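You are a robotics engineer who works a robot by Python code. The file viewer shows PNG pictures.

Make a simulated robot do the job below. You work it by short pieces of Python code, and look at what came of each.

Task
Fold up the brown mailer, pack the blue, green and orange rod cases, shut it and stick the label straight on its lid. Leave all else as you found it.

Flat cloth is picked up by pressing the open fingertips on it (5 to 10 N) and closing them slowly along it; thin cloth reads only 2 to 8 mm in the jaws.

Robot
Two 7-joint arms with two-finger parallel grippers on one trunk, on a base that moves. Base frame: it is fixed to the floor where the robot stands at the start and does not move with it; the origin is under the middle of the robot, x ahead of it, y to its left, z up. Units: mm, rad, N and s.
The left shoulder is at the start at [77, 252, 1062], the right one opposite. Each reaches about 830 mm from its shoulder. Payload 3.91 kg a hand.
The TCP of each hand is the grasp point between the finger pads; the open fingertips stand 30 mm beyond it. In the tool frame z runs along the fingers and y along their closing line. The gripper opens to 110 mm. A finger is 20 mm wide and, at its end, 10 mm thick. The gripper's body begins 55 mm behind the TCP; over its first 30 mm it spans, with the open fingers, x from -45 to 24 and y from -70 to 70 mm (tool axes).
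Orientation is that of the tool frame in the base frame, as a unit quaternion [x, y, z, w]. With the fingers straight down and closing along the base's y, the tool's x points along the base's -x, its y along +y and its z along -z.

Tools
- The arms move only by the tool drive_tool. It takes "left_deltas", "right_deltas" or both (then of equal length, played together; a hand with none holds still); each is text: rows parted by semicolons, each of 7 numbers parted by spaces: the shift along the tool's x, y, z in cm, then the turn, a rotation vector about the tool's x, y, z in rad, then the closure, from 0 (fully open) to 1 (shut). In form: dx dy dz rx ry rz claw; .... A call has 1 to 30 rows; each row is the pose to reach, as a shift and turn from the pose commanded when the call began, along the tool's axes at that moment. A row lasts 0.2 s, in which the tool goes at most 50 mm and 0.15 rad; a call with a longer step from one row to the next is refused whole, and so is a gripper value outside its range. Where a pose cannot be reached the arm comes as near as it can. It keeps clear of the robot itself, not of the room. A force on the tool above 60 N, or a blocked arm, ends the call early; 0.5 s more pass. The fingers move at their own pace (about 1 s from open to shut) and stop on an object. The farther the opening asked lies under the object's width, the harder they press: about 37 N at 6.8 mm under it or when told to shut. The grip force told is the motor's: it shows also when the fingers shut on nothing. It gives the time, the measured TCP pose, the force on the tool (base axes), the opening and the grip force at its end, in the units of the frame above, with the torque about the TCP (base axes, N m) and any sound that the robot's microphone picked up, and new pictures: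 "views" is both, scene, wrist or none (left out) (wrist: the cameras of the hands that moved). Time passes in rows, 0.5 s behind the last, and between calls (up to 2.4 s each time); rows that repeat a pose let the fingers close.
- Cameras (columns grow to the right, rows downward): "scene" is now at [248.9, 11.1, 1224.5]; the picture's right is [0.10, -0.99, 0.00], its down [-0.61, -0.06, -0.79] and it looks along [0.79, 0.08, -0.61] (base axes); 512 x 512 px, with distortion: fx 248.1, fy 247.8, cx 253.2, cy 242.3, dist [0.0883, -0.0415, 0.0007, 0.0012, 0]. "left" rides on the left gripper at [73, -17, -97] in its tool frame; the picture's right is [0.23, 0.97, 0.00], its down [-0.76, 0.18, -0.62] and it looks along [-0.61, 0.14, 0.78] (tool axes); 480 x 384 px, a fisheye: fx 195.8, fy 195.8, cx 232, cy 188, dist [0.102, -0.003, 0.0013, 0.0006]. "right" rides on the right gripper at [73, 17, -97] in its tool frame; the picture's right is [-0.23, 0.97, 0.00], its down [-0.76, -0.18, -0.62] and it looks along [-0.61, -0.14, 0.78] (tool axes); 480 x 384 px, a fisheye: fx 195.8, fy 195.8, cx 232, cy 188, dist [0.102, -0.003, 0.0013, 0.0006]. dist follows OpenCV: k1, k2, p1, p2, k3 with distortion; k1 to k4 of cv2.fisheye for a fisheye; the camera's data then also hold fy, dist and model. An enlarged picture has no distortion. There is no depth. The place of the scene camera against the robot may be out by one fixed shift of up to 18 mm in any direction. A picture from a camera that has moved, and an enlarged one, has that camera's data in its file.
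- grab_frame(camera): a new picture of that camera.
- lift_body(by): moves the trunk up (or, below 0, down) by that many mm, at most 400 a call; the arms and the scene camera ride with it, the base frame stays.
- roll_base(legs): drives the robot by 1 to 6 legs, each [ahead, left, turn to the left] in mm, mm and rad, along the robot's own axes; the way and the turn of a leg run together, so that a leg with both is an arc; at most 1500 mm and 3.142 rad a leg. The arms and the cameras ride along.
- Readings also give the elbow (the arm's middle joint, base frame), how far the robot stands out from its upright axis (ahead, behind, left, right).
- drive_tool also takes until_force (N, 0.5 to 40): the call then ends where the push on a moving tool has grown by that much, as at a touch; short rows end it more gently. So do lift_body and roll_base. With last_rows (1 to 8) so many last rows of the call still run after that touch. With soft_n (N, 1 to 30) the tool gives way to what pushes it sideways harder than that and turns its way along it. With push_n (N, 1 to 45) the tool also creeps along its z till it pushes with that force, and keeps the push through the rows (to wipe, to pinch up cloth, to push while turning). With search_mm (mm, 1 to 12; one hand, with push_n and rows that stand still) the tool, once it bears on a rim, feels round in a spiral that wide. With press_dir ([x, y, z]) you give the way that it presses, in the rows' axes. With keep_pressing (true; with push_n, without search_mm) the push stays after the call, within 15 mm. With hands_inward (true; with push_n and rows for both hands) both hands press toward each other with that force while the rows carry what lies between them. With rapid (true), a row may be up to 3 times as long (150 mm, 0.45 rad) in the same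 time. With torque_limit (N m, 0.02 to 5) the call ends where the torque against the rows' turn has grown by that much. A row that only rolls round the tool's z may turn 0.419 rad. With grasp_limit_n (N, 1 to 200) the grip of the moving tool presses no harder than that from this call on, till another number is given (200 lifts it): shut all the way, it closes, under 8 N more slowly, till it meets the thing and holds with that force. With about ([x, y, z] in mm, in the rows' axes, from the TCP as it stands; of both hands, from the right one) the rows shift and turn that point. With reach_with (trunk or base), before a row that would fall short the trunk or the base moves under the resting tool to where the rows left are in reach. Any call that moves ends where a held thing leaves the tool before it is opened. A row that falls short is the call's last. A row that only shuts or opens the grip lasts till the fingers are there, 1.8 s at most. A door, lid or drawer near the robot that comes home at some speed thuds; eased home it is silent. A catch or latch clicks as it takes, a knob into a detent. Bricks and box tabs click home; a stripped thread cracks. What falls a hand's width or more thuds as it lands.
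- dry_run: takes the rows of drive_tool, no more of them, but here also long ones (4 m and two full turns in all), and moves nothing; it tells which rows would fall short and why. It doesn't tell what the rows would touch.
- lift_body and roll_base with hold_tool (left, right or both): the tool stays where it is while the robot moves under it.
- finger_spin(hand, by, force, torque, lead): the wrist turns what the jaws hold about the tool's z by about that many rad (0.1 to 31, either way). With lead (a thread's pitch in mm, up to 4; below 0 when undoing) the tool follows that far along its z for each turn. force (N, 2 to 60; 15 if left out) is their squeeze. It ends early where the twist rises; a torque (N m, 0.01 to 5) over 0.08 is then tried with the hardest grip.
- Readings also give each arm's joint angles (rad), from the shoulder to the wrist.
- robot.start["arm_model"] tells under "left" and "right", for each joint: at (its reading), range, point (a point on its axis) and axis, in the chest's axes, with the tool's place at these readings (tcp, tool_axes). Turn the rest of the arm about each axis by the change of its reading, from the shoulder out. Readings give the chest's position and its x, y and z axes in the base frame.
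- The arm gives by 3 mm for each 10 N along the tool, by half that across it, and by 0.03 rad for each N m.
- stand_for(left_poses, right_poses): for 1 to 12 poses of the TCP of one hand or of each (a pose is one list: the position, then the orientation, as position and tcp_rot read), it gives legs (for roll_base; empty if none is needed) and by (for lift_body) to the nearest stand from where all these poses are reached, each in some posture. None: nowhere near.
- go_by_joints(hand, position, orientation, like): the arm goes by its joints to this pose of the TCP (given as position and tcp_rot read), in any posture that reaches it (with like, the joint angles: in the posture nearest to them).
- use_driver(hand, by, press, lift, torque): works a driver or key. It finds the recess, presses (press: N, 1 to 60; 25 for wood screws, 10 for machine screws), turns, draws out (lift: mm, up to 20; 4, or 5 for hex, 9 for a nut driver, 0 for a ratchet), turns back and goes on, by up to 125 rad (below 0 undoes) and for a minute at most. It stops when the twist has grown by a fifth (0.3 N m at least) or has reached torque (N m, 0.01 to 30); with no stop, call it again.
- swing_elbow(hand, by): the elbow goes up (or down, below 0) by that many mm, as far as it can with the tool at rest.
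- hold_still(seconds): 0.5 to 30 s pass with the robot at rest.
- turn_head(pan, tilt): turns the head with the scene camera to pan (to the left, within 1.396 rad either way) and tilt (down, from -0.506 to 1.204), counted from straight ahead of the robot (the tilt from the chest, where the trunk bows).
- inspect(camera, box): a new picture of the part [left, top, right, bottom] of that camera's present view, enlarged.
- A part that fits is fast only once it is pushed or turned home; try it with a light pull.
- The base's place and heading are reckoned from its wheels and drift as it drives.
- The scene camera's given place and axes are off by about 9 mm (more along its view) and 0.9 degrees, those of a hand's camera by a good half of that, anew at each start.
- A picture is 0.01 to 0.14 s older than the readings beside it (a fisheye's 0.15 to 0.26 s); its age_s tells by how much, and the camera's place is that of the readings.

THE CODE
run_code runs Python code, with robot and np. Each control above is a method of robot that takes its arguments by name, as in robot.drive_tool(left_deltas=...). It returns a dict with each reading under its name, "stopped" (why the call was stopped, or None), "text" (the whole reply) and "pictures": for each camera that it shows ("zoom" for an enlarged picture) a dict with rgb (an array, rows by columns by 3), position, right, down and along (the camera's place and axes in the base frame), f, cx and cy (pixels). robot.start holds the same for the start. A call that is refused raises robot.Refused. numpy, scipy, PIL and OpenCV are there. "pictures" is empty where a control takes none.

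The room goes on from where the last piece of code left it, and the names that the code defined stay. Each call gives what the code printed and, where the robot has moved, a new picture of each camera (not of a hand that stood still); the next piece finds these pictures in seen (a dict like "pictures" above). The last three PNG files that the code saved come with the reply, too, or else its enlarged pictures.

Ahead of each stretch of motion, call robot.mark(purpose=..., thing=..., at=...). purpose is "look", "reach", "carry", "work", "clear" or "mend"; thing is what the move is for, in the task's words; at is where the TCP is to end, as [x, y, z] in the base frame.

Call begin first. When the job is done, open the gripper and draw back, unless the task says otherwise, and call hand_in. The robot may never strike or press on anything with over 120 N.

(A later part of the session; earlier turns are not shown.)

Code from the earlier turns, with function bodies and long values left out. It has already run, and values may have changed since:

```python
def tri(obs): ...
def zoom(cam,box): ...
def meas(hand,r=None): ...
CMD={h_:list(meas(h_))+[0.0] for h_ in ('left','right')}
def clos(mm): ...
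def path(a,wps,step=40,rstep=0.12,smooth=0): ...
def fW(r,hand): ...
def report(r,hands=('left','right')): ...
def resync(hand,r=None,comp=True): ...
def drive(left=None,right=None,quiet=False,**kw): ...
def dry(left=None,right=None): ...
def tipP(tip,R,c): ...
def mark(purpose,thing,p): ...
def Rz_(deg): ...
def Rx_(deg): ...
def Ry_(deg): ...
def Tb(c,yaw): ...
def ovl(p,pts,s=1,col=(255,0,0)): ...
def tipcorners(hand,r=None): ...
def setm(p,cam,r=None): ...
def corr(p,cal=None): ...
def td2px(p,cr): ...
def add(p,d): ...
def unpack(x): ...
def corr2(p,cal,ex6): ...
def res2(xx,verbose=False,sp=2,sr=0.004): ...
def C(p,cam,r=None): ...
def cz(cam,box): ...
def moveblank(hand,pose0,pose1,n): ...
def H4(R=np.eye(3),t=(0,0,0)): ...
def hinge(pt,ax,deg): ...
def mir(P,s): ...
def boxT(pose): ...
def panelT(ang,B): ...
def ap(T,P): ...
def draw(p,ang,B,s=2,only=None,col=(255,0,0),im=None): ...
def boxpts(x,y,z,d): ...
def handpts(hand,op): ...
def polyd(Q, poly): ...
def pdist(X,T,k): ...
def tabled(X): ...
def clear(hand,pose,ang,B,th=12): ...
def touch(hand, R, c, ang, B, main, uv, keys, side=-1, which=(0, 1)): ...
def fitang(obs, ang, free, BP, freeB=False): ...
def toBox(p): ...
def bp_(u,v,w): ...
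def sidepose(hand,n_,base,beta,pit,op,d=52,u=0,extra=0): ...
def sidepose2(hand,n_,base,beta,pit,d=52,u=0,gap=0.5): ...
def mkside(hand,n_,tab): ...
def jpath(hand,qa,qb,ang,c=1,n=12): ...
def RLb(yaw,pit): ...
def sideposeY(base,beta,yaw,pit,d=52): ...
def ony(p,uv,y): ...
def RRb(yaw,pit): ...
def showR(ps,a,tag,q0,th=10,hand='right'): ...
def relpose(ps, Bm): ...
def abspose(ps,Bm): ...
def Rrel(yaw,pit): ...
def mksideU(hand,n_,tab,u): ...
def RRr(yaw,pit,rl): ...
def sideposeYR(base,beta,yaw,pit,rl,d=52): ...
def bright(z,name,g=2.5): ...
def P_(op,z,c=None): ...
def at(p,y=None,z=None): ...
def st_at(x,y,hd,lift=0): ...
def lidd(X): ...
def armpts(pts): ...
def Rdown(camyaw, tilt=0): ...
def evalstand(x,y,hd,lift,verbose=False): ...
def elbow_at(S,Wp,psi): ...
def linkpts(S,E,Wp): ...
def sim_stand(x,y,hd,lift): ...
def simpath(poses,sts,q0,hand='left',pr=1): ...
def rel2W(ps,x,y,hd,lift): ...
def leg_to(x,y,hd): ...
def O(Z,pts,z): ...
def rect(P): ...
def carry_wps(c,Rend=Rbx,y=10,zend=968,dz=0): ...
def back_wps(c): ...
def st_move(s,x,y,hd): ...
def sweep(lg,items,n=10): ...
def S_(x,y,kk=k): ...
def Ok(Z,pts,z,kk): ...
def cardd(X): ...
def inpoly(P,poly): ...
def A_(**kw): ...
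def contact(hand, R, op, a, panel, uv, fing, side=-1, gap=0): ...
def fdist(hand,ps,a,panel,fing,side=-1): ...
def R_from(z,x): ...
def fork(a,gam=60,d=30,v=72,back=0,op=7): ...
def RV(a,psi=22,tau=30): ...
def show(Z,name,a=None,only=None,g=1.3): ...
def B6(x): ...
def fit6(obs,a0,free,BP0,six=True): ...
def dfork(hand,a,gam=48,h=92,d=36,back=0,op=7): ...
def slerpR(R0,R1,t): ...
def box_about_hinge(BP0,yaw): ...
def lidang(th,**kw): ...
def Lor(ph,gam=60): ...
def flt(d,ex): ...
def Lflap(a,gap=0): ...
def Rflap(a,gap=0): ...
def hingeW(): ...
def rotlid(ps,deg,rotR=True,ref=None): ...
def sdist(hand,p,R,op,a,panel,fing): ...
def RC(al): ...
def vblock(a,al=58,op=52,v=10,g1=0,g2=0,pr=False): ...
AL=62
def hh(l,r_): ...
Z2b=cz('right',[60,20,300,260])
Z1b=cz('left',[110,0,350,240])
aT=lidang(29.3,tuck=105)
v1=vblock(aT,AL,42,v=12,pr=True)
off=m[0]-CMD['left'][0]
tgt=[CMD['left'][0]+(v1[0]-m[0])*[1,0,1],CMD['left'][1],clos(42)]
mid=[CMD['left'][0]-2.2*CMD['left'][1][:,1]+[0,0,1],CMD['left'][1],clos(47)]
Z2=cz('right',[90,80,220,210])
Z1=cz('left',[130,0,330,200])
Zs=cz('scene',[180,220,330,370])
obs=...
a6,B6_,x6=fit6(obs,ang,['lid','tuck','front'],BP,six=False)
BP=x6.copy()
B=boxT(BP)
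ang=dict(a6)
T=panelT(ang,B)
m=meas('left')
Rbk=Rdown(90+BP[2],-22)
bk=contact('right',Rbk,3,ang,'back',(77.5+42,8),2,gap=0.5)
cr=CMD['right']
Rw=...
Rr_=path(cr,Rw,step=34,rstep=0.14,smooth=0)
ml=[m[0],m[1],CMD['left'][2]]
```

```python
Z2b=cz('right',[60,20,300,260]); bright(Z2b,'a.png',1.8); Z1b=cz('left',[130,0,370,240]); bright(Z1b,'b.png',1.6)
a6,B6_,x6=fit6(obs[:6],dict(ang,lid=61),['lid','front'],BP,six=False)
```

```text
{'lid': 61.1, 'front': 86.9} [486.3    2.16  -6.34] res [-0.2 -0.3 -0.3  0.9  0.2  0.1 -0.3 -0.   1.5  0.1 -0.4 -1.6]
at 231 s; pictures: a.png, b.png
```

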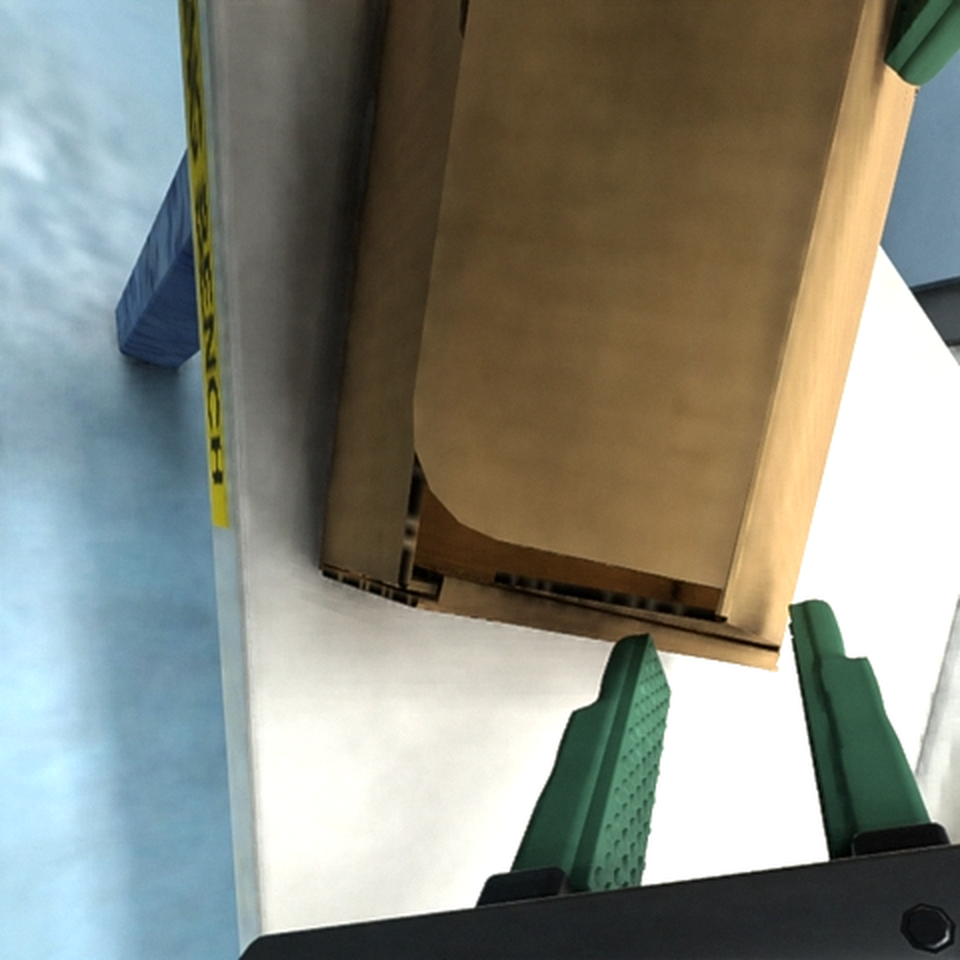

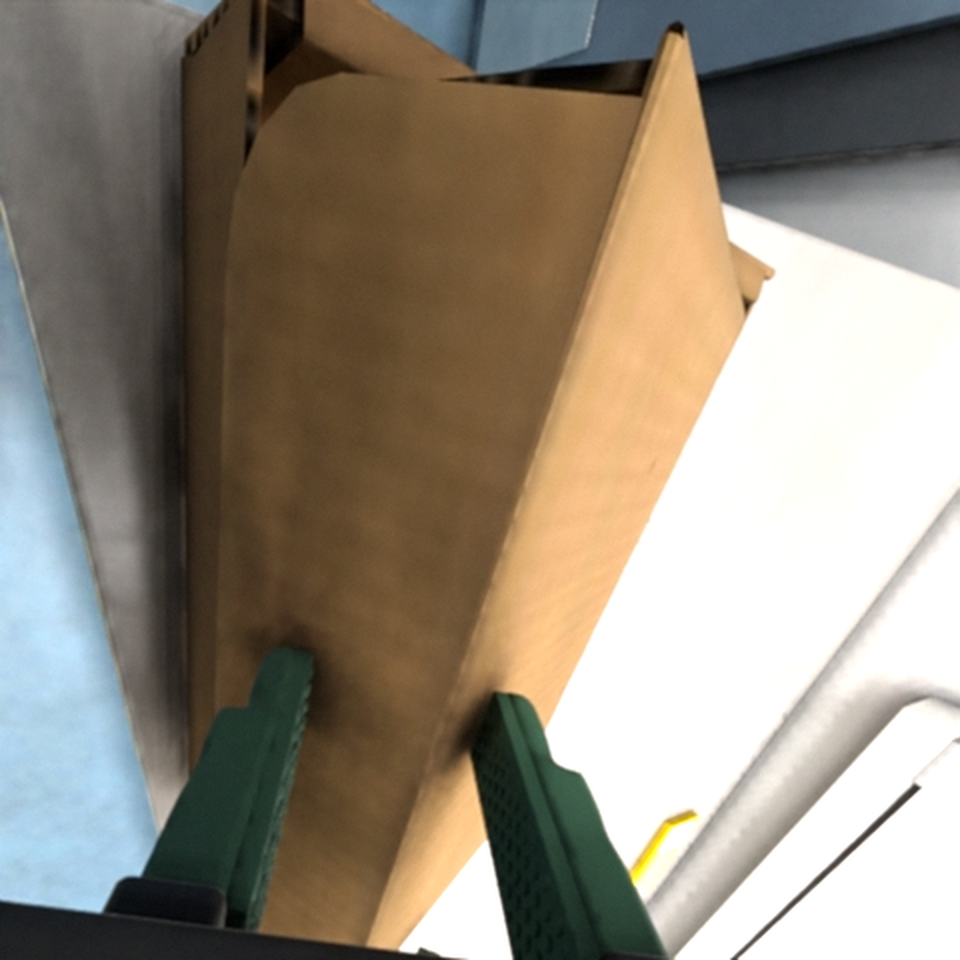

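```python
obs2=obs[:6]+[(Z2b,'lid',(302,-111),S_(722,619,2)),(Z2b,'floor',(-79,-122.5),S_(320,568,2)),(Z2b,'front',(-150.5,-119),S_(405,589,2)),(Z2b,'back',(151,-111),S_(779,646,2)),
   (Z1b,'lid',(302,111),S_(675,27,2)),(Z1b,'floor',(-79,122.5),S_(186,52,2)),(Z1b,'back',(151,111),S_(746,312,2))]
a6,B6_,x6=fit6(obs2,dict(ang,lid=61),['lid','front'],[486.3,2.2,-6.3],six=False)
BP=x6.copy(); B=boxT(BP); ang=dict(a6); ang['tuck']=92
m=meas('left'); print(sdist('left',m[0],m[1],42.6,ang,'lid',0),sdist('left',m[0],m[1],42.6,ang,'tuck',1))
Rbk=Rdown(90+BP[2],-22)
bk=contact('right',Rbk,3,ang,'back',(77.5+42,22),2,gap=0.5); print(bk[0],fdist('right',bk,ang,'back',2),clear('right',bk,ang,B,th=20))
Rw=[[cr[0]+[4,-30,10],cr[1],clos(25)],[np.array([520,-145,1015.]),slerpR(cr[1],Rbk,0.6),clos(6)],[bk[0]+[20,-50,55],slerpR(cr[1],Rbk,0.97),clos(3)],[bk[0]+[12,-4,6],Rbk,clos(3)],bk]
Rr_=path(cr,Rw,step=34,rstep=0.14,smooth=0); ml=[m[0],m[1],CMD['left'][2]]
print([(clear('right',ps,ang,B,th=12),hh(ml,ps)) for ps in Rr_])
```

```text
{'lid': 60.2, 'front': 87.1} [484.95   2.93  -6.85] res [-2.3 -0.1 -2.4  4.4 -2.  -0.1 -2.7  3.1  0.  -0.3 -0.3  1.  14.7 -5.5  6.3 -1.6 11.5 -6.1  4.2 -3.2 -0.9 16.9 -2.3  3.7 -4.5  3.3]
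(np.float64(-2.911487645853045), array([279.77,  19.21,   1.41])) (np.float64(0.6521873000348584), array([338.95,  -1.15,  -2.15]))
[580.53   2.29 931.63] [136.4   4.5  -2. ] {'f+:back': 18, 'f+:lid': 19, 'f-:back': 1, 'f-:lid': 1, 'B:lid': 12}
[({}, np.float64(83.0)), ({}, np.float64(75.0)), ({}, np.float64(74.0)), ({}, np.float64(75.0)), ({}, np.float64(84.0)), ({}, np.float64(91.0)), ({}, np.float64(86.0)), ({}, np.float64(100.0)), ({}, np.float64(97.0)), ({}, np.float64(104.0)), ({}, np.float64(86.0)), ({}, np.float64(74.0)), ({'f-:back': 1, 'f-:lid': 1, 'B:lid': 12}, np.float64(62.0))]
at 231 s; pictures: none, as the robot has not moved
```

```python
ub=B[:3,0]
Rw[-1]=[bk[0]+4*ub,Rbk,clos(3)]
Rr_=path(cr,Rw,step=34,rstep=0.14,smooth=0)
mark('reach','mailer back wall, to steady it',bk[0])
r=drive(right=Rr_,quiet=True)
r=drive(right=path(CMD['right'],[[bk[0]-5*ub,Rbk,clos(3)]],step=1.5),until_force=2)
Z2=cz('right',[130,50,330,250]); bright(Z2,'c.png',1.6)
Z1=cz('left',[130,0,330,200]); bright(Z1,'b.png',2.0)
```

```text
t 236.8 stopped: stopped in row 7 (right hand): the force on the tool changed by as much as was asked; the commanded pose now lies on the row's line, as far along as the tool got
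  left tcp [ 415.87   20.76 1013.8 ] tip [429.9   19.21 987.33] err [-3.04 -0.14  0.74] rerr 0.004 F [-1.52  0.09  0.3 ] open 42.1 grip 0.8 q [1.76, 0.32, -1.86, 2.15, 0.96, -1.41, 0.23] elb [ 371.56  325.59 1260.2 ]
  right tcp [579.03   1.39 932.6 ] tip [580.42  12.53 904.78] err [ 3.47 -1.5   0.97] rerr 0.003 F [ 1.2  -0.09 -0.4 ] open 4.6 grip 0.1 q [1.24, 0.18, -1.18, 1.15, -1.92, 1.3, -0.6] elb [ 352.75 -290.91 1105.8 ]
  > right joints allow a turn about the tool's z of: [4.014, -2.443]
  > stopped in row 7 (right hand): the force on the tool changed by as much as was asked; the commanded pose now lies on the row's line, as far along as the tool got
at 237 s; pictures: scene, right, c.png, b.png
```

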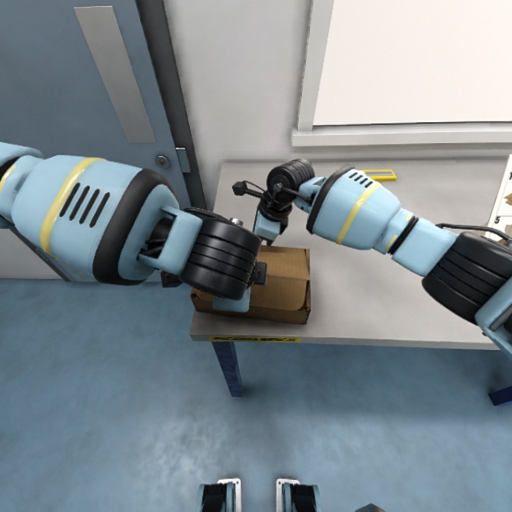

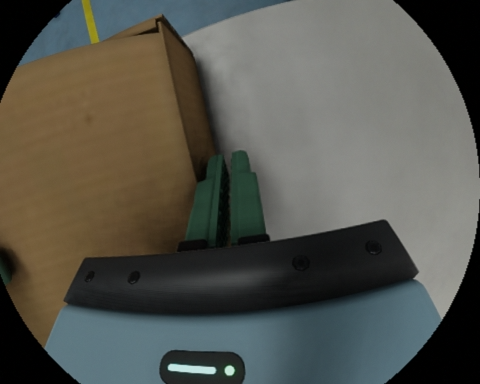

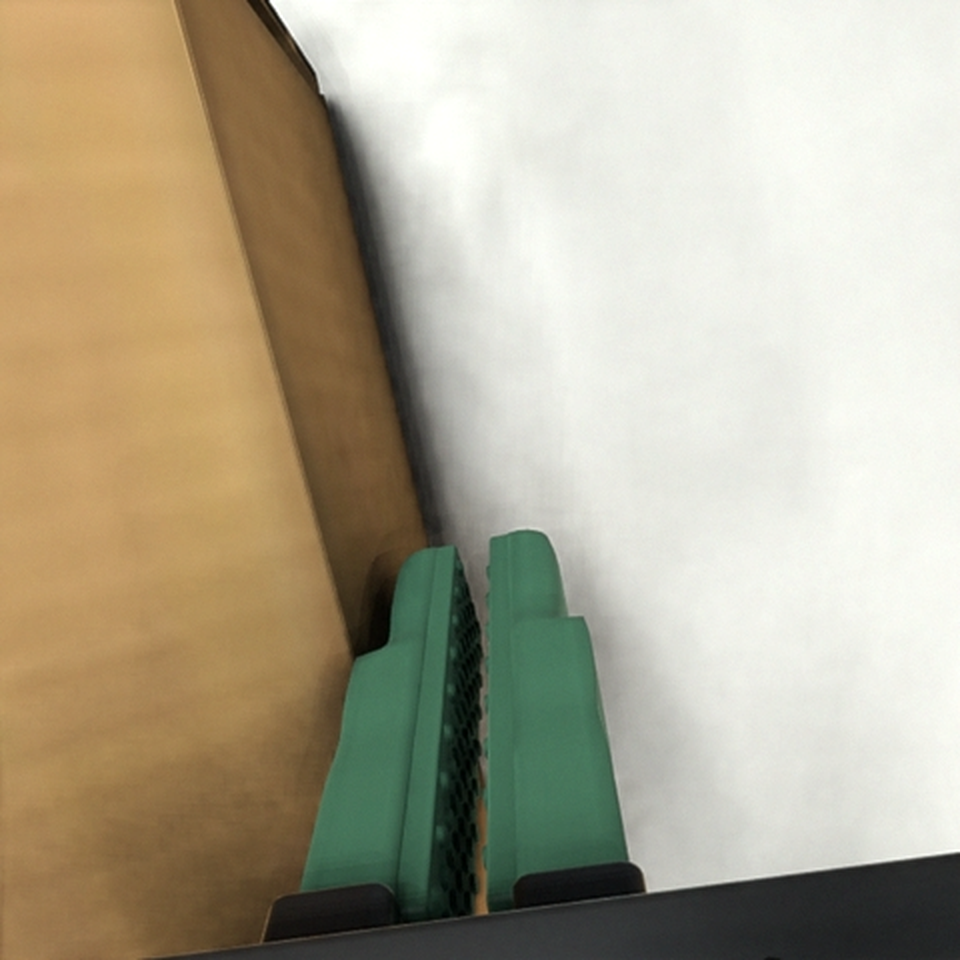

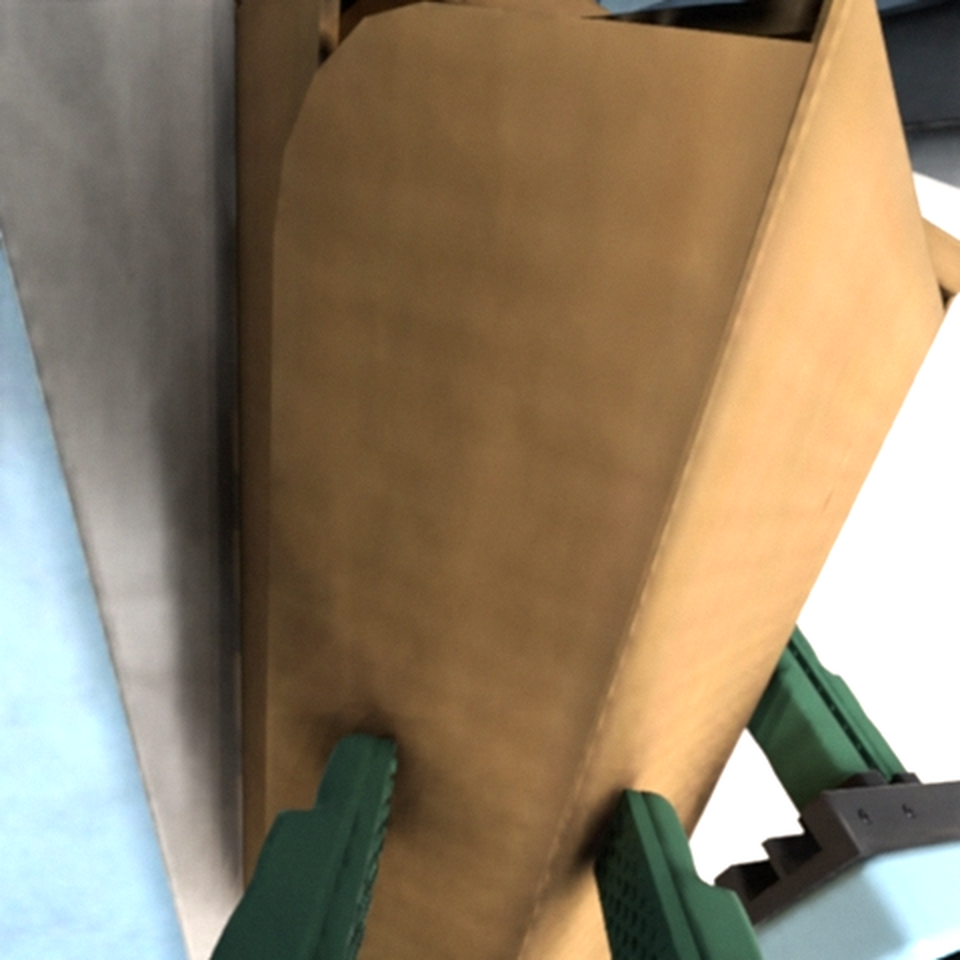

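```python
cl=CMD['left']
mark('work','mailer lid: tuck flap',cl[0]+9*ub)
r=drive(left=path(cl,[[cl[0]+9.5*ub+[0,0,-0.5],cl[1],cl[2]]],step=3.5))
Z1=cz('left',[130,0,330,200]); bright(Z1,'b.png',2.0)
Zs=cz('scene',[180,220,330,370]); bright(Zs,'a.png',1.9)
```

```text
t 237.9 stopped: None
  left tcp [ 424.16   19.63 1013.3 ] tip [438.11  18.05 986.79] err [-4.19 -0.14  0.74] rerr 0.007 F [-5.08  0.81  2.6 ] open 42.4 grip 0.4 q [1.76, 0.32, -1.85, 2.12, 0.97, -1.4, 0.21] elb [ 371.4   326.91 1259.5 ]
  right tcp [579.31   1.49 932.8 ] tip [580.78  12.64 904.99] err [0.28 0.1  0.2 ] rerr 0.003 F [1.79 0.33 0.9 ] open 4.4 grip 0.0 q [1.24, 0.18, -1.18, 1.15, -1.91, 1.3, -0.6] elb [ 352.75 -290.91 1105.8 ]
  > left joints allow a turn about the tool's z of: [3.665, -3.491]
at 238 s; pictures: scene, left, b.png, a.png
```

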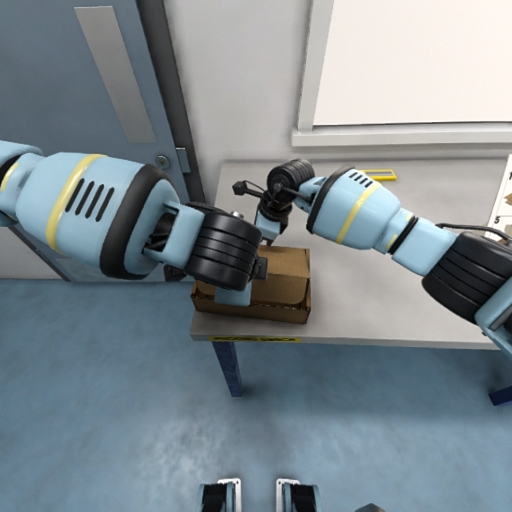

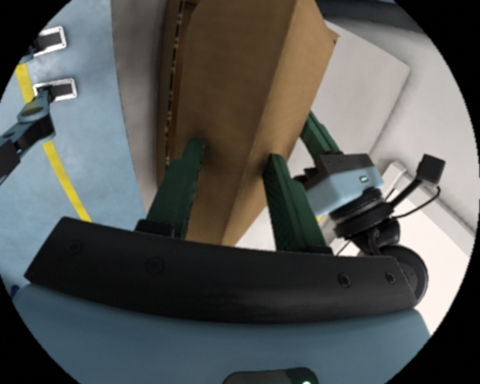

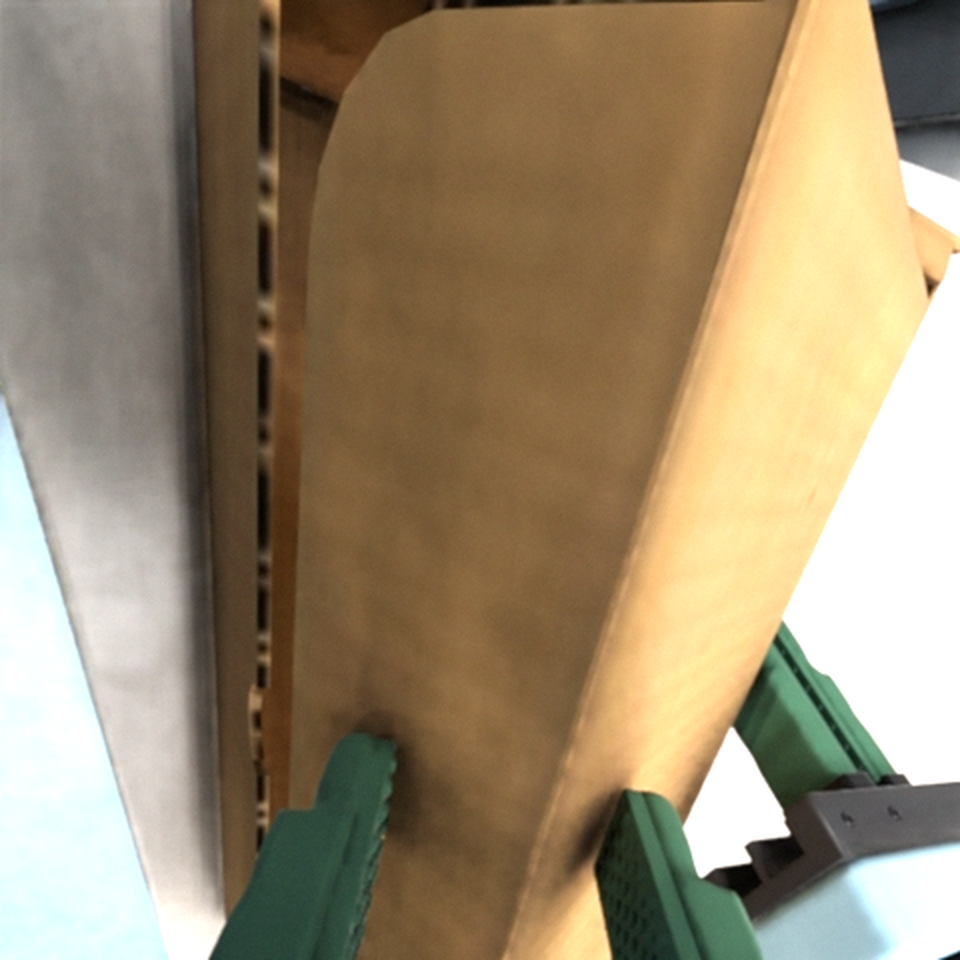

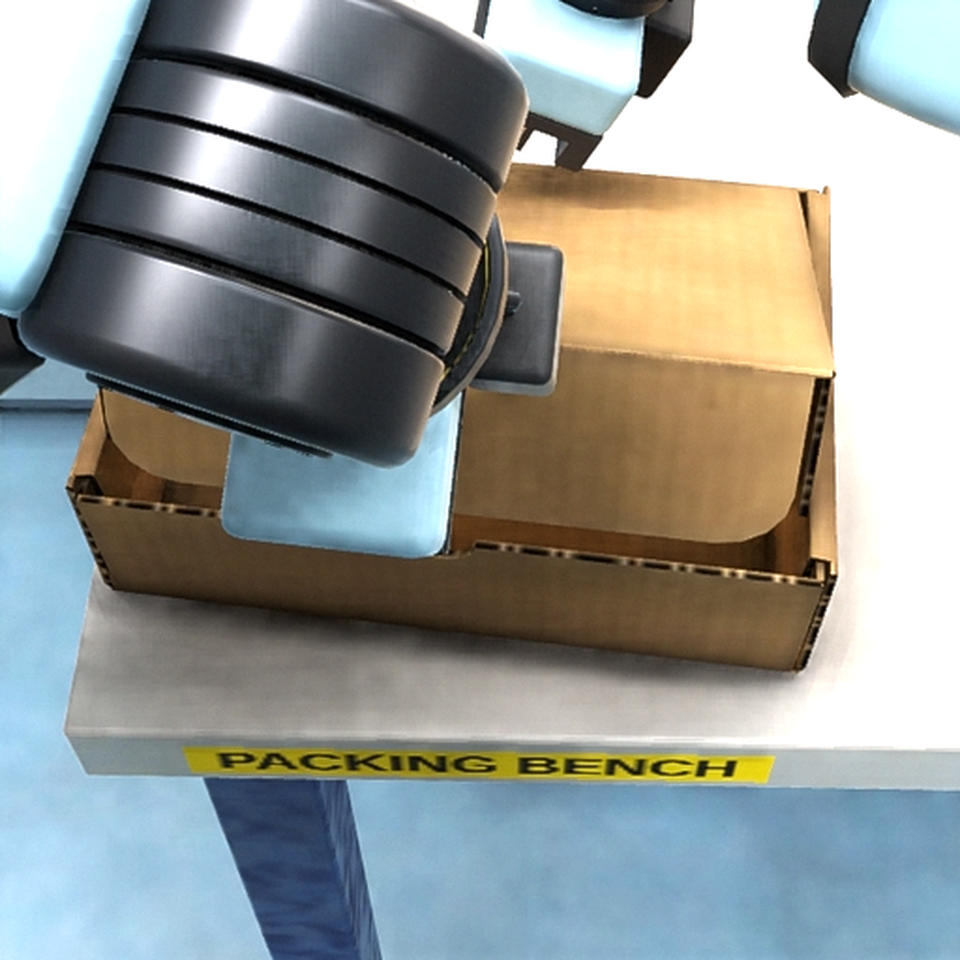

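```python
def phi_for(th,ut):
    fs=np.linspace(85,125,81); us=[toBox(np.array(ap(panelT(lidang(th,tuck=f),B)['tuck'],[369,0,0])).reshape(3))[0] for f in fs]
    return np.interp(ut,us,fs)
ths=[30,27,24,21,19]; uts=[-74,-74,-74,-75,-76]
V=[vblock(lidang(t,tuck=phi_for(t,u_)),AL,42,v=12,pr=True) for t,u_ in zip(ths,uts)]
cl=CMD['left']; print(V[0][0]-meas('left')[0])
L=[[cl[0]+v_[0]-V[0][0],cl[1],cl[2]] for v_ in V[1:]]; print([ (l_[0]-cl[0]).round(1) for l_ in L])
r=drive(left=L,until_force=9)
Z1=cz('left',[130,0,330,200]); bright(Z1,'b.png',2.0)
Zs=cz('scene',[180,220,330,370]); bright(Zs,'a.png',1.9)
```

```text
lid at 29.0 tuck at 35.0 tip [-74.    0.   84.9]
lid at 30.0 tuck at 33.0 tip [-74.    0.   76.9]
lid at 32.0 tuck at 32.0 tip [-74.   0.  69.]
lid at 33.0 tuck at 31.0 tip [-75.    0.   61.4]
lid at 33.0 tuck at 29.0 tip [-76.    0.   56.3]
[1.06 2.56 0.78]
[array([-1.5,  0.2, -6.4]), array([ -3. ,   0.4, -12.6]), array([ -4.8,   0.6, -18.6]), array([ -6.1,   0.7, -22.5])]
t 239.3 stopped: None
  left tcp [418.19  20.22 990.5 ] tip [432.35  18.66 964.1 ] err [-4.06 -0.28  0.49] rerr 0.007 F [-1.26  0.82  2.6 ] open 43.1 grip 3.1 q [1.72, 0.32, -1.88, 2.12, 0.9, -1.4, 0.24] elb [ 370.01  322.25 1242.3 ]
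  right tcp [579.22   1.46 932.3 ] tip [580.64  12.64 904.5 ] err [ 0.19  0.07 -0.3 ] rerr 0.002 F [0.8  0.72 0.3 ] open 4.4 grip 0.0 q [1.24, 0.18, -1.18, 1.15, -1.92, 1.3, -0.6] elb [ 352.75 -290.91 1105.8 ]
  > left joints allow a turn about the tool's z of: [3.665, -4.014]
at 239 s; pictures: scene, left, b.png, a.png
```

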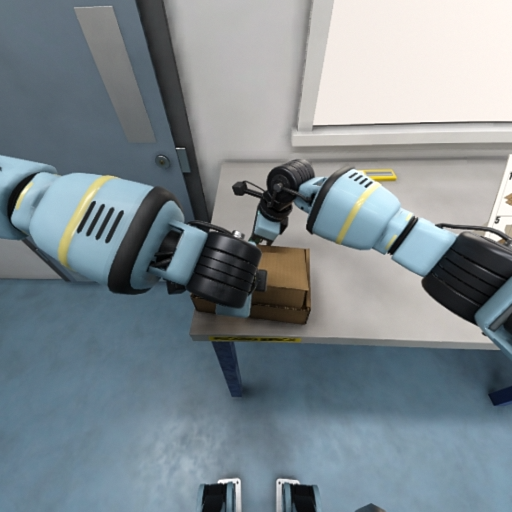

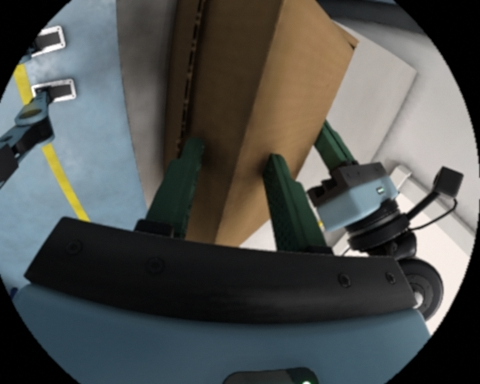

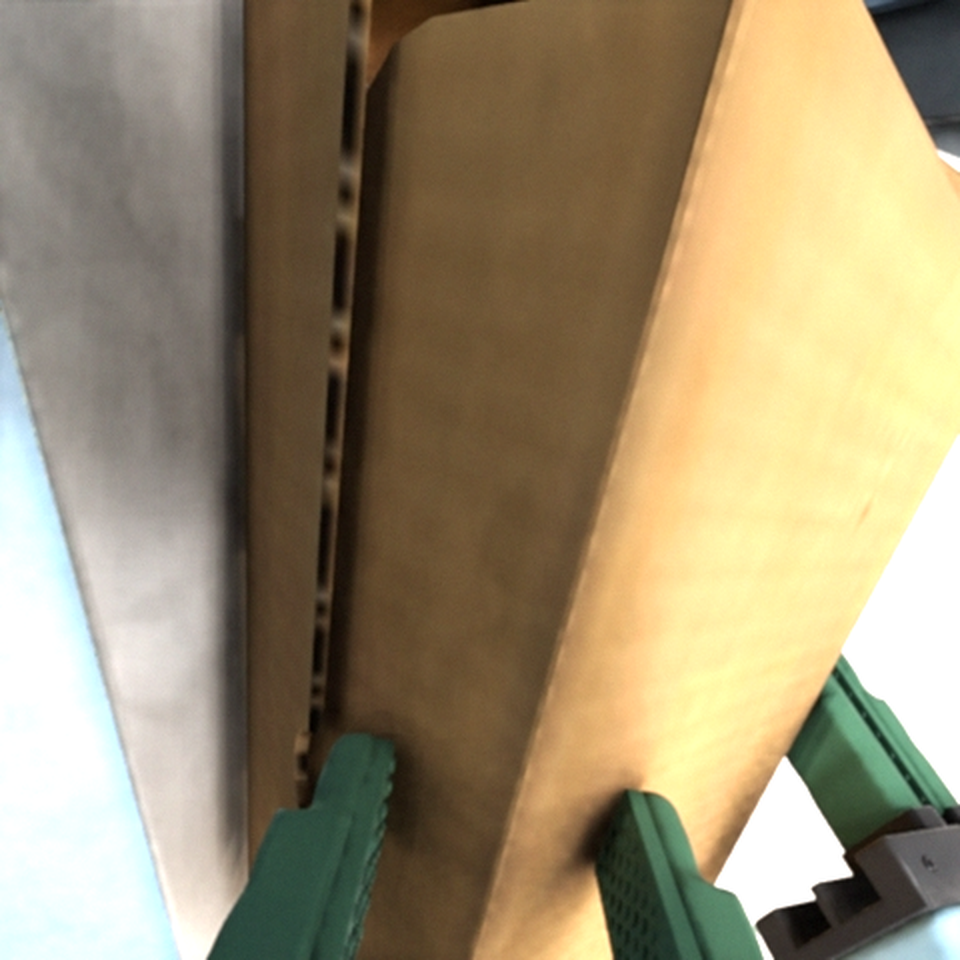

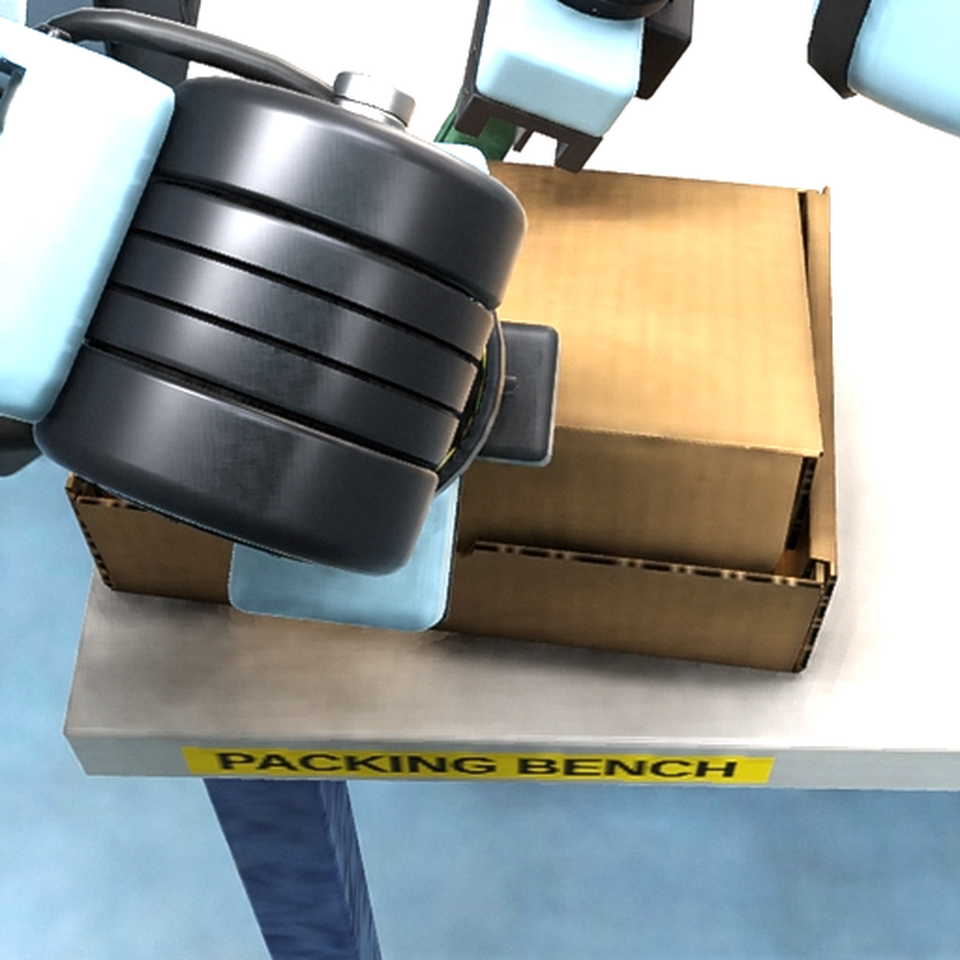

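```python
cl=CMD['left']; o1=[cl[0]-10*cl[1][:,1],cl[1],clos(62)]
ref=np.array([0,31.,30]); tipr=meas('left')[0]-10*cl[1][:,1]+cl[1]@ref; print(toBox(tipr))
rel=toBox(tipr)-toBox(hingeW()); th_now=np.degrees(np.arctan2(rel[2]-1.5,-rel[0])); print(th_now)
L=[[cl[0]-3*cl[1][:,1],cl[1],clos(54)],o1]+[rotlid(o1,d_,False,ref) for d_ in np.linspace(0,th_now+2.5,10)[1:]]
print(L[-1][0]-cl[0], clear('left',L[-1],lidang(0,tuck=90),B,th=15))
mark('work','mailer lid',L[-1][0])
r=drive(left=L,until_force=9)
print(toBox(meas('left')[0]+meas('left')[1]@ref))
Z1=cz('left',[130,0,330,200]); bright(Z1,'b.png',2.0)
Zs=cz('scene',[180,220,330,370]); bright(Zs,'a.png',1.6)
```

```text
[-35.72   9.65 112.37]
18.46703766757952
[-15.32   1.72 -45.86] {'f+:lid': -1, 'f-:front': 12}
t 242.0 stopped: None
  left tcp [404.49  21.62 943.2 ] tip [418.6   20.   916.78] err [-2.44 -0.6  -0.95] rerr 0.007 F [-0.04  0.41  1.4 ] open 62.1 grip 0.1 q [1.62, 0.3, -1.96, 2.1, 0.78, -1.39, 0.3] elb [ 366.58  317.92 1213.4 ]
  right tcp [579.35   1.4  932.1 ] tip [580.77  12.58 904.3 ] err [ 0.32  0.01 -0.5 ] rerr 0.002 F [ 1.85 -0.71 -0.6 ] open 4.5 grip 0.1 q [1.24, 0.18, -1.18, 1.15, -1.92, 1.3, -0.6] elb [ 352.75 -290.91 1105.8 ]
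  > left joints allow a turn about the tool's z of: [3.84, -4.014]
[-40.61   9.33  69.95]
at 242 s; pictures: scene, left, b.png, a.png
```

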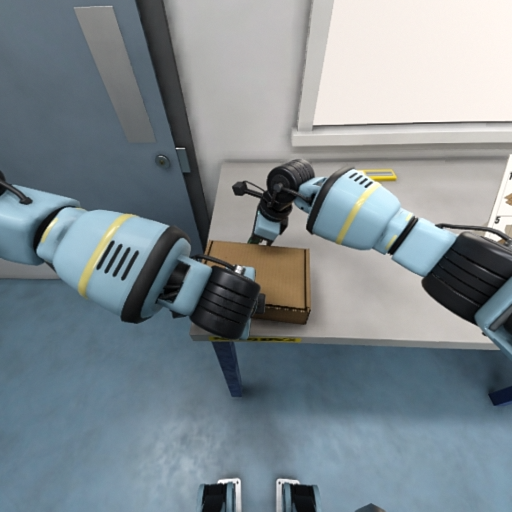

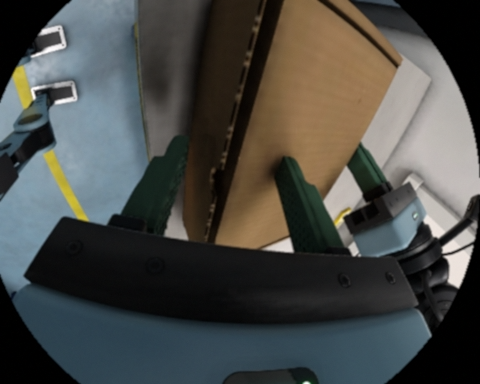

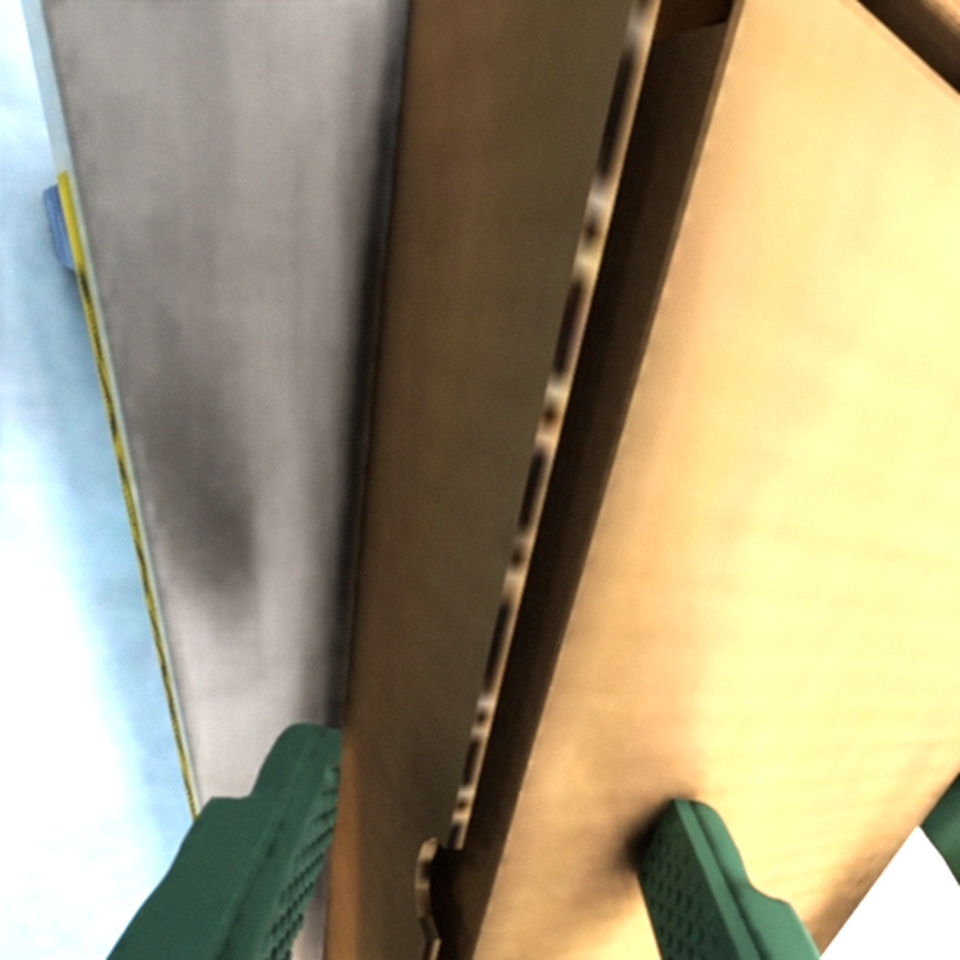

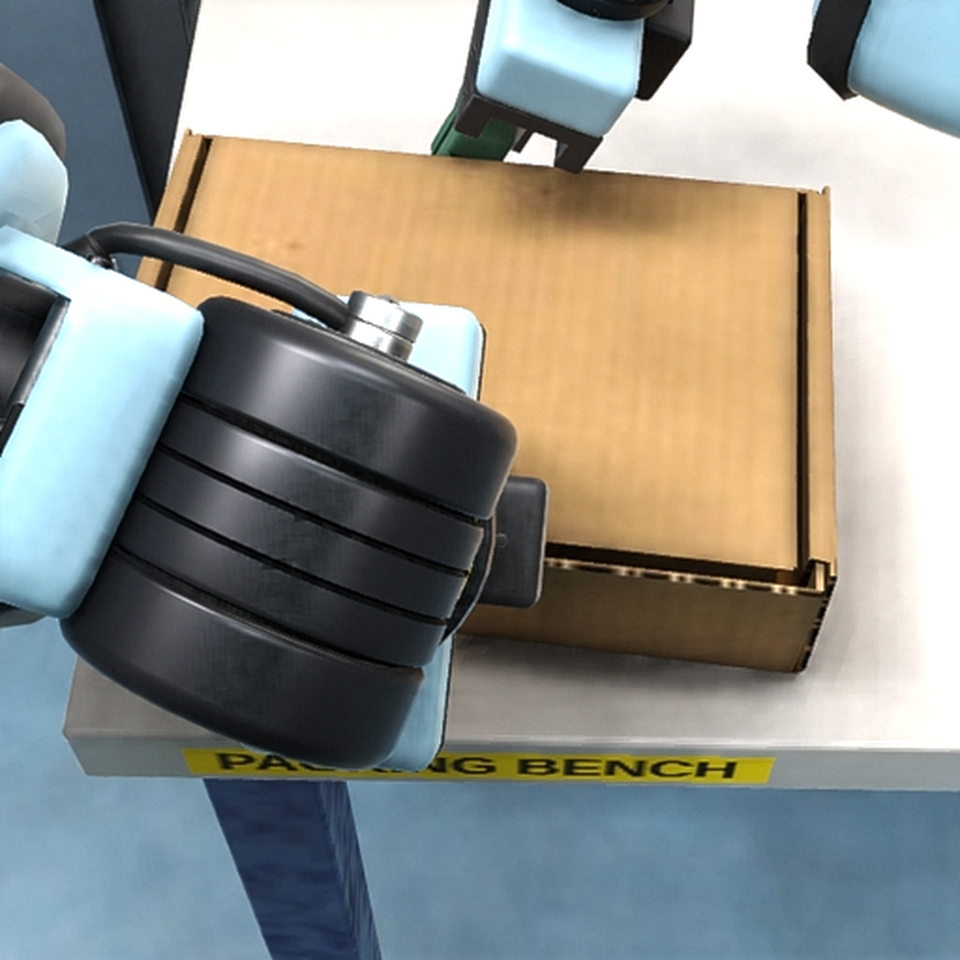

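```python
print([l for l in r['text'].split('\n') if 'heard' in l or 'click' in l])
cl=CMD['left']
r=drive(left=path(cl,[[cl[0]+[0,0,-7],cl[1],cl[2]]],step=1.5),until_force=5)
print([l for l in r['text'].split('\n') if 'heard' in l or 'click' in l])
print(toBox(meas('left')[0]+meas('left')[1]@ref))
```

```text
[]
t 243.3 stopped: stopped in row 4 (left hand): the force on the tool changed by as much as was asked; the commanded pose now lies on the row's line, as far along as the tool got
  left tcp [404.46  21.72 942.8 ] tip [418.57  20.09 916.38] err [-2.47 -0.51  5.65] rerr 0.008 F [-0.02  0.63  1.1 ] open 61.6 grip 0.0 q [1.64, 0.3, -1.97, 2.11, 0.78, -1.38, 0.3] elb [ 373.72  316.16 1213.  ]
  right tcp [579.12   1.74 933.  ] tip [580.54  12.93 905.2 ] err [0.09 0.35 0.4 ] rerr 0.002 F [-0.38  0.18 -0.3 ] open 4.5 grip 0.1 q [1.24, 0.18, -1.18, 1.15, -1.92, 1.3, -0.6] elb [ 354.67 -290.64 1109.3 ]
  > left joints allow a turn about the tool's z of: [4.014, -4.014]
  > stopped in row 4 (left hand): the force on the tool changed by as much as was asked; the commanded pose now lies on the row's line, as far along as the tool got
[]
[-40.65   9.35  69.57]
at 243 s; pictures: scene
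```

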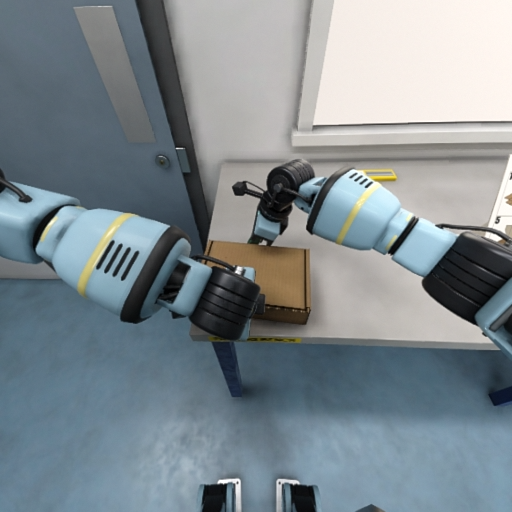

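```python
cl=CMD['left']; CMD['left'][2]=clos(62)
mark('clear','mailer lid',cl[0]+[0,0,25])
r=drive(left=path(cl,[[cl[0]+[-2,0,25],cl[1],clos(62)]],step=9))
Z1=cz('left',[130,0,330,200]); bright(Z1,'b.png',2.0)
Zs=cz('scene',[180,220,330,370]); bright(Zs,'a.png',1.6)
```

```text
t 244.1 stopped: None
  left tcp [403.1   21.65 968.1 ] tip [417.21  20.03 941.68] err [ 0.64 -0.07  0.3 ] rerr 0.002 F [ 0.3   0.64 -0.7 ] open 61.6 grip 0.1 q [1.68, 0.31, -1.93, 2.14, 0.83, -1.4, 0.3] elb [ 368.8   316.81 1229.9 ]
  right tcp [579.15   1.64 933.3 ] tip [580.62  12.8  905.49] err [0.12 0.26 0.7 ] rerr 0.003 F [ 1.11 -0.13  0.7 ] open 4.5 grip 0.0 q [1.24, 0.18, -1.18, 1.15, -1.92, 1.3, -0.6] elb [ 354.67 -290.64 1109.3 ]
  > left joints allow a turn about the tool's z of: [3.142, -4.014]
at 244 s; pictures: scene, left, b.png, a.png
```

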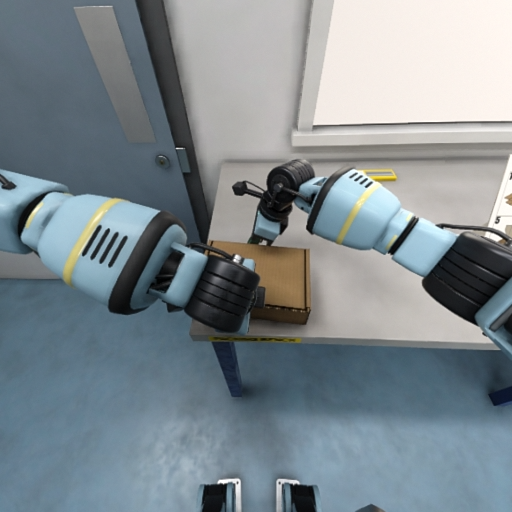

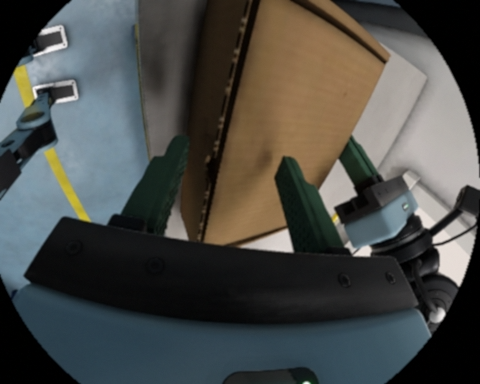

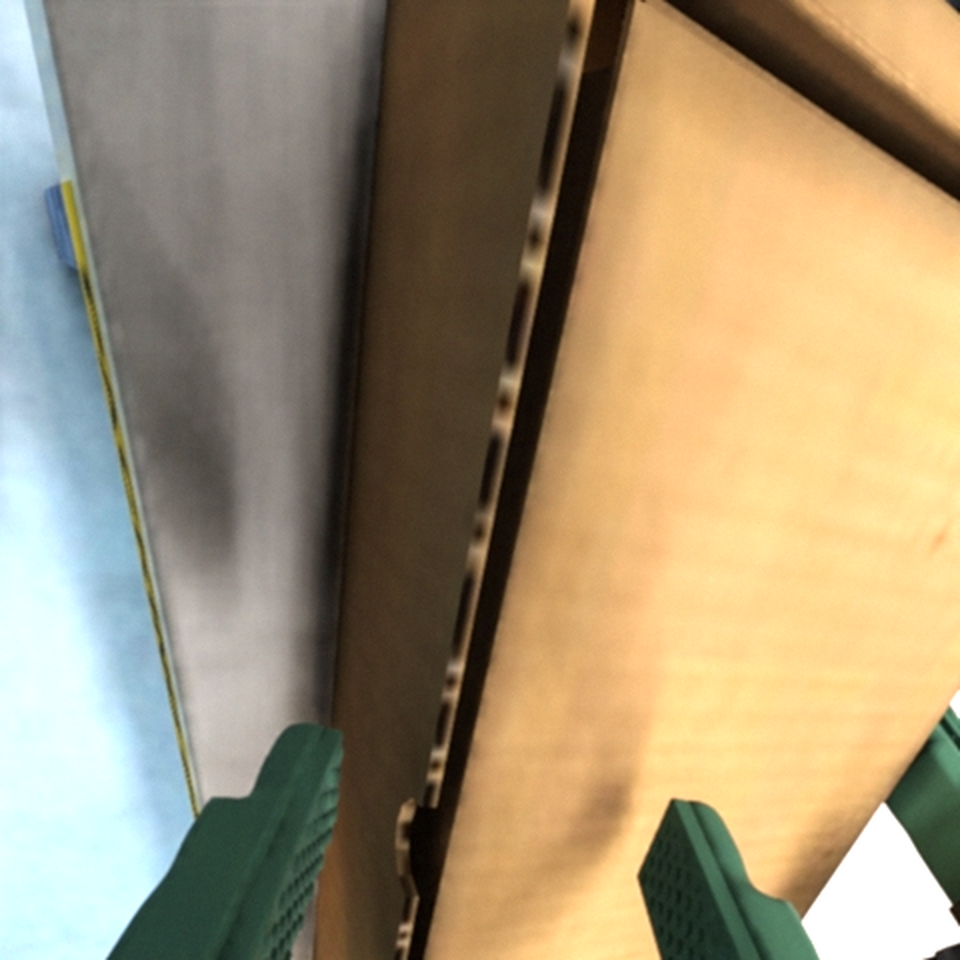

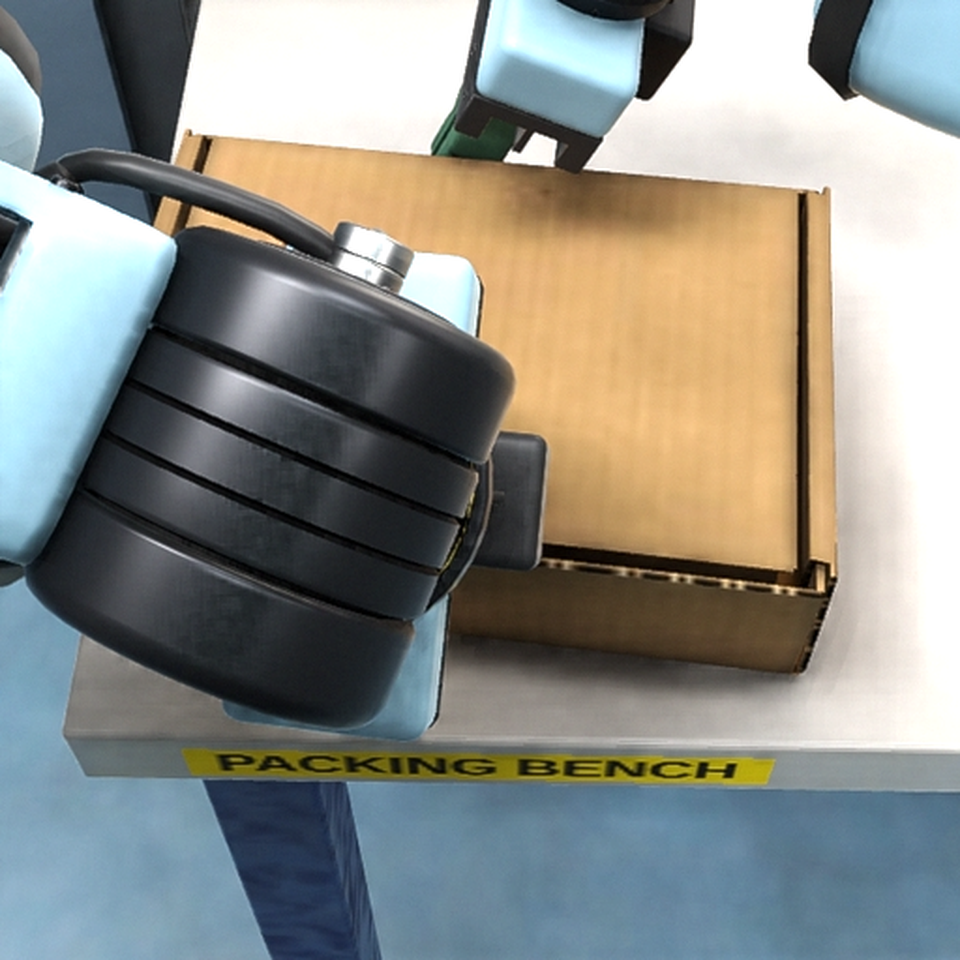

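```python
obs=[(Zs,'floor',(-79,-122.5),S_(803,673)),(Zs,'front',(-150.5,-119),S_(825,592)),(Zs,'lid',(302,-111),S_(800,570)),(Zs,'back',(151,-111),S_(801,194)),(Zs,'back',(151,111),S_(211,139)),
     (Zs,'sideR',(-78,-196),S_(836,575)),(Zs,'sideR',(78,-196),S_(828,188)),(Zs,'sideL',(78,196),S_(189,131))]
a6,B6_,x6=fit6(obs,lidang(-2,front=84),['lid','front','back'],BP,six=False)
m=meas('left'); print('front pad tip',(np.linalg.inv(B6_)@np.r_[m[0]+m[1]@np.array([0,-31.,30]),1]))
```

```text
{'lid': 88.8, 'front': 85.7, 'back': 91.9} [485.19   2.1   -6.15] res [ 0.6  2.7  0.7 -0.  -0.4 -0.1 -1.3 -0.3  2.   1.1 -1.2 -0.3 -0.9 -0.5  0.9 -0.3]
front pad tip [-96.82  10.6   65.5    1.  ]
at 244 s; pictures: none, as the robot has not moved
```

```python
BP=x6.copy(); B=boxT(BP); ang=dict(a6); ub=B[:3,0]
cl=CMD['left']
mark('work','mailer front wall',cl[0]+18*ub)
L=path(cl,[[cl[0]+9*ub+[0,0,-6],cl[1],cl[2]]],step=6)
L+=path(L[-1],[[cl[0]+21*ub+[0,0,-6],cl[1],cl[2]]],step=2)
r=drive(left=L,until_force=4)
m=meas('left'); print('front pad tip',(np.linalg.inv(B)@np.r_[m[0]+m[1]@np.array([0,-31.,30]),1]))
Zs=cz('scene',[180,220,330,370]); bright(Zs,'a.png',1.6)
```

```text
t 246.5 stopped: stopped in row 8 (left hand): the force on the tool changed by as much as was asked; the commanded pose now lies on the row's line, as far along as the tool got
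  left tcp [420.68  18.36 962.9 ] tip [434.75  16.78 936.45] err [-2.65 -1.1   1.1 ] rerr 0.003 F [-1.25  0.5   0.4 ] open 61.9 grip 0.2 q [1.67, 0.31, -1.92, 2.08, 0.84, -1.36, 0.24] elb [ 371.26  322.92 1225.6 ]
  right tcp [579.35   1.4  933.3 ] tip [580.77  12.58 905.5 ] err [0.32 0.01 0.7 ] rerr 0.002 F [ 1.6  -1.76  0.9 ] open 4.4 grip 0.0 q [1.24, 0.18, -1.18, 1.15, -1.92, 1.3, -0.6] elb [ 354.67 -290.64 1109.3 ]
  > left joints allow a turn about the tool's z of: [3.316, -4.014]
  > stopped in row 8 (left hand): the force on the tool changed by as much as was asked; the commanded pose now lies on the row's line, as far along as the tool got
front pad tip [-79.05   9.26  60.32   1.  ]
at 247 s; pictures: scene, left, a.png
```

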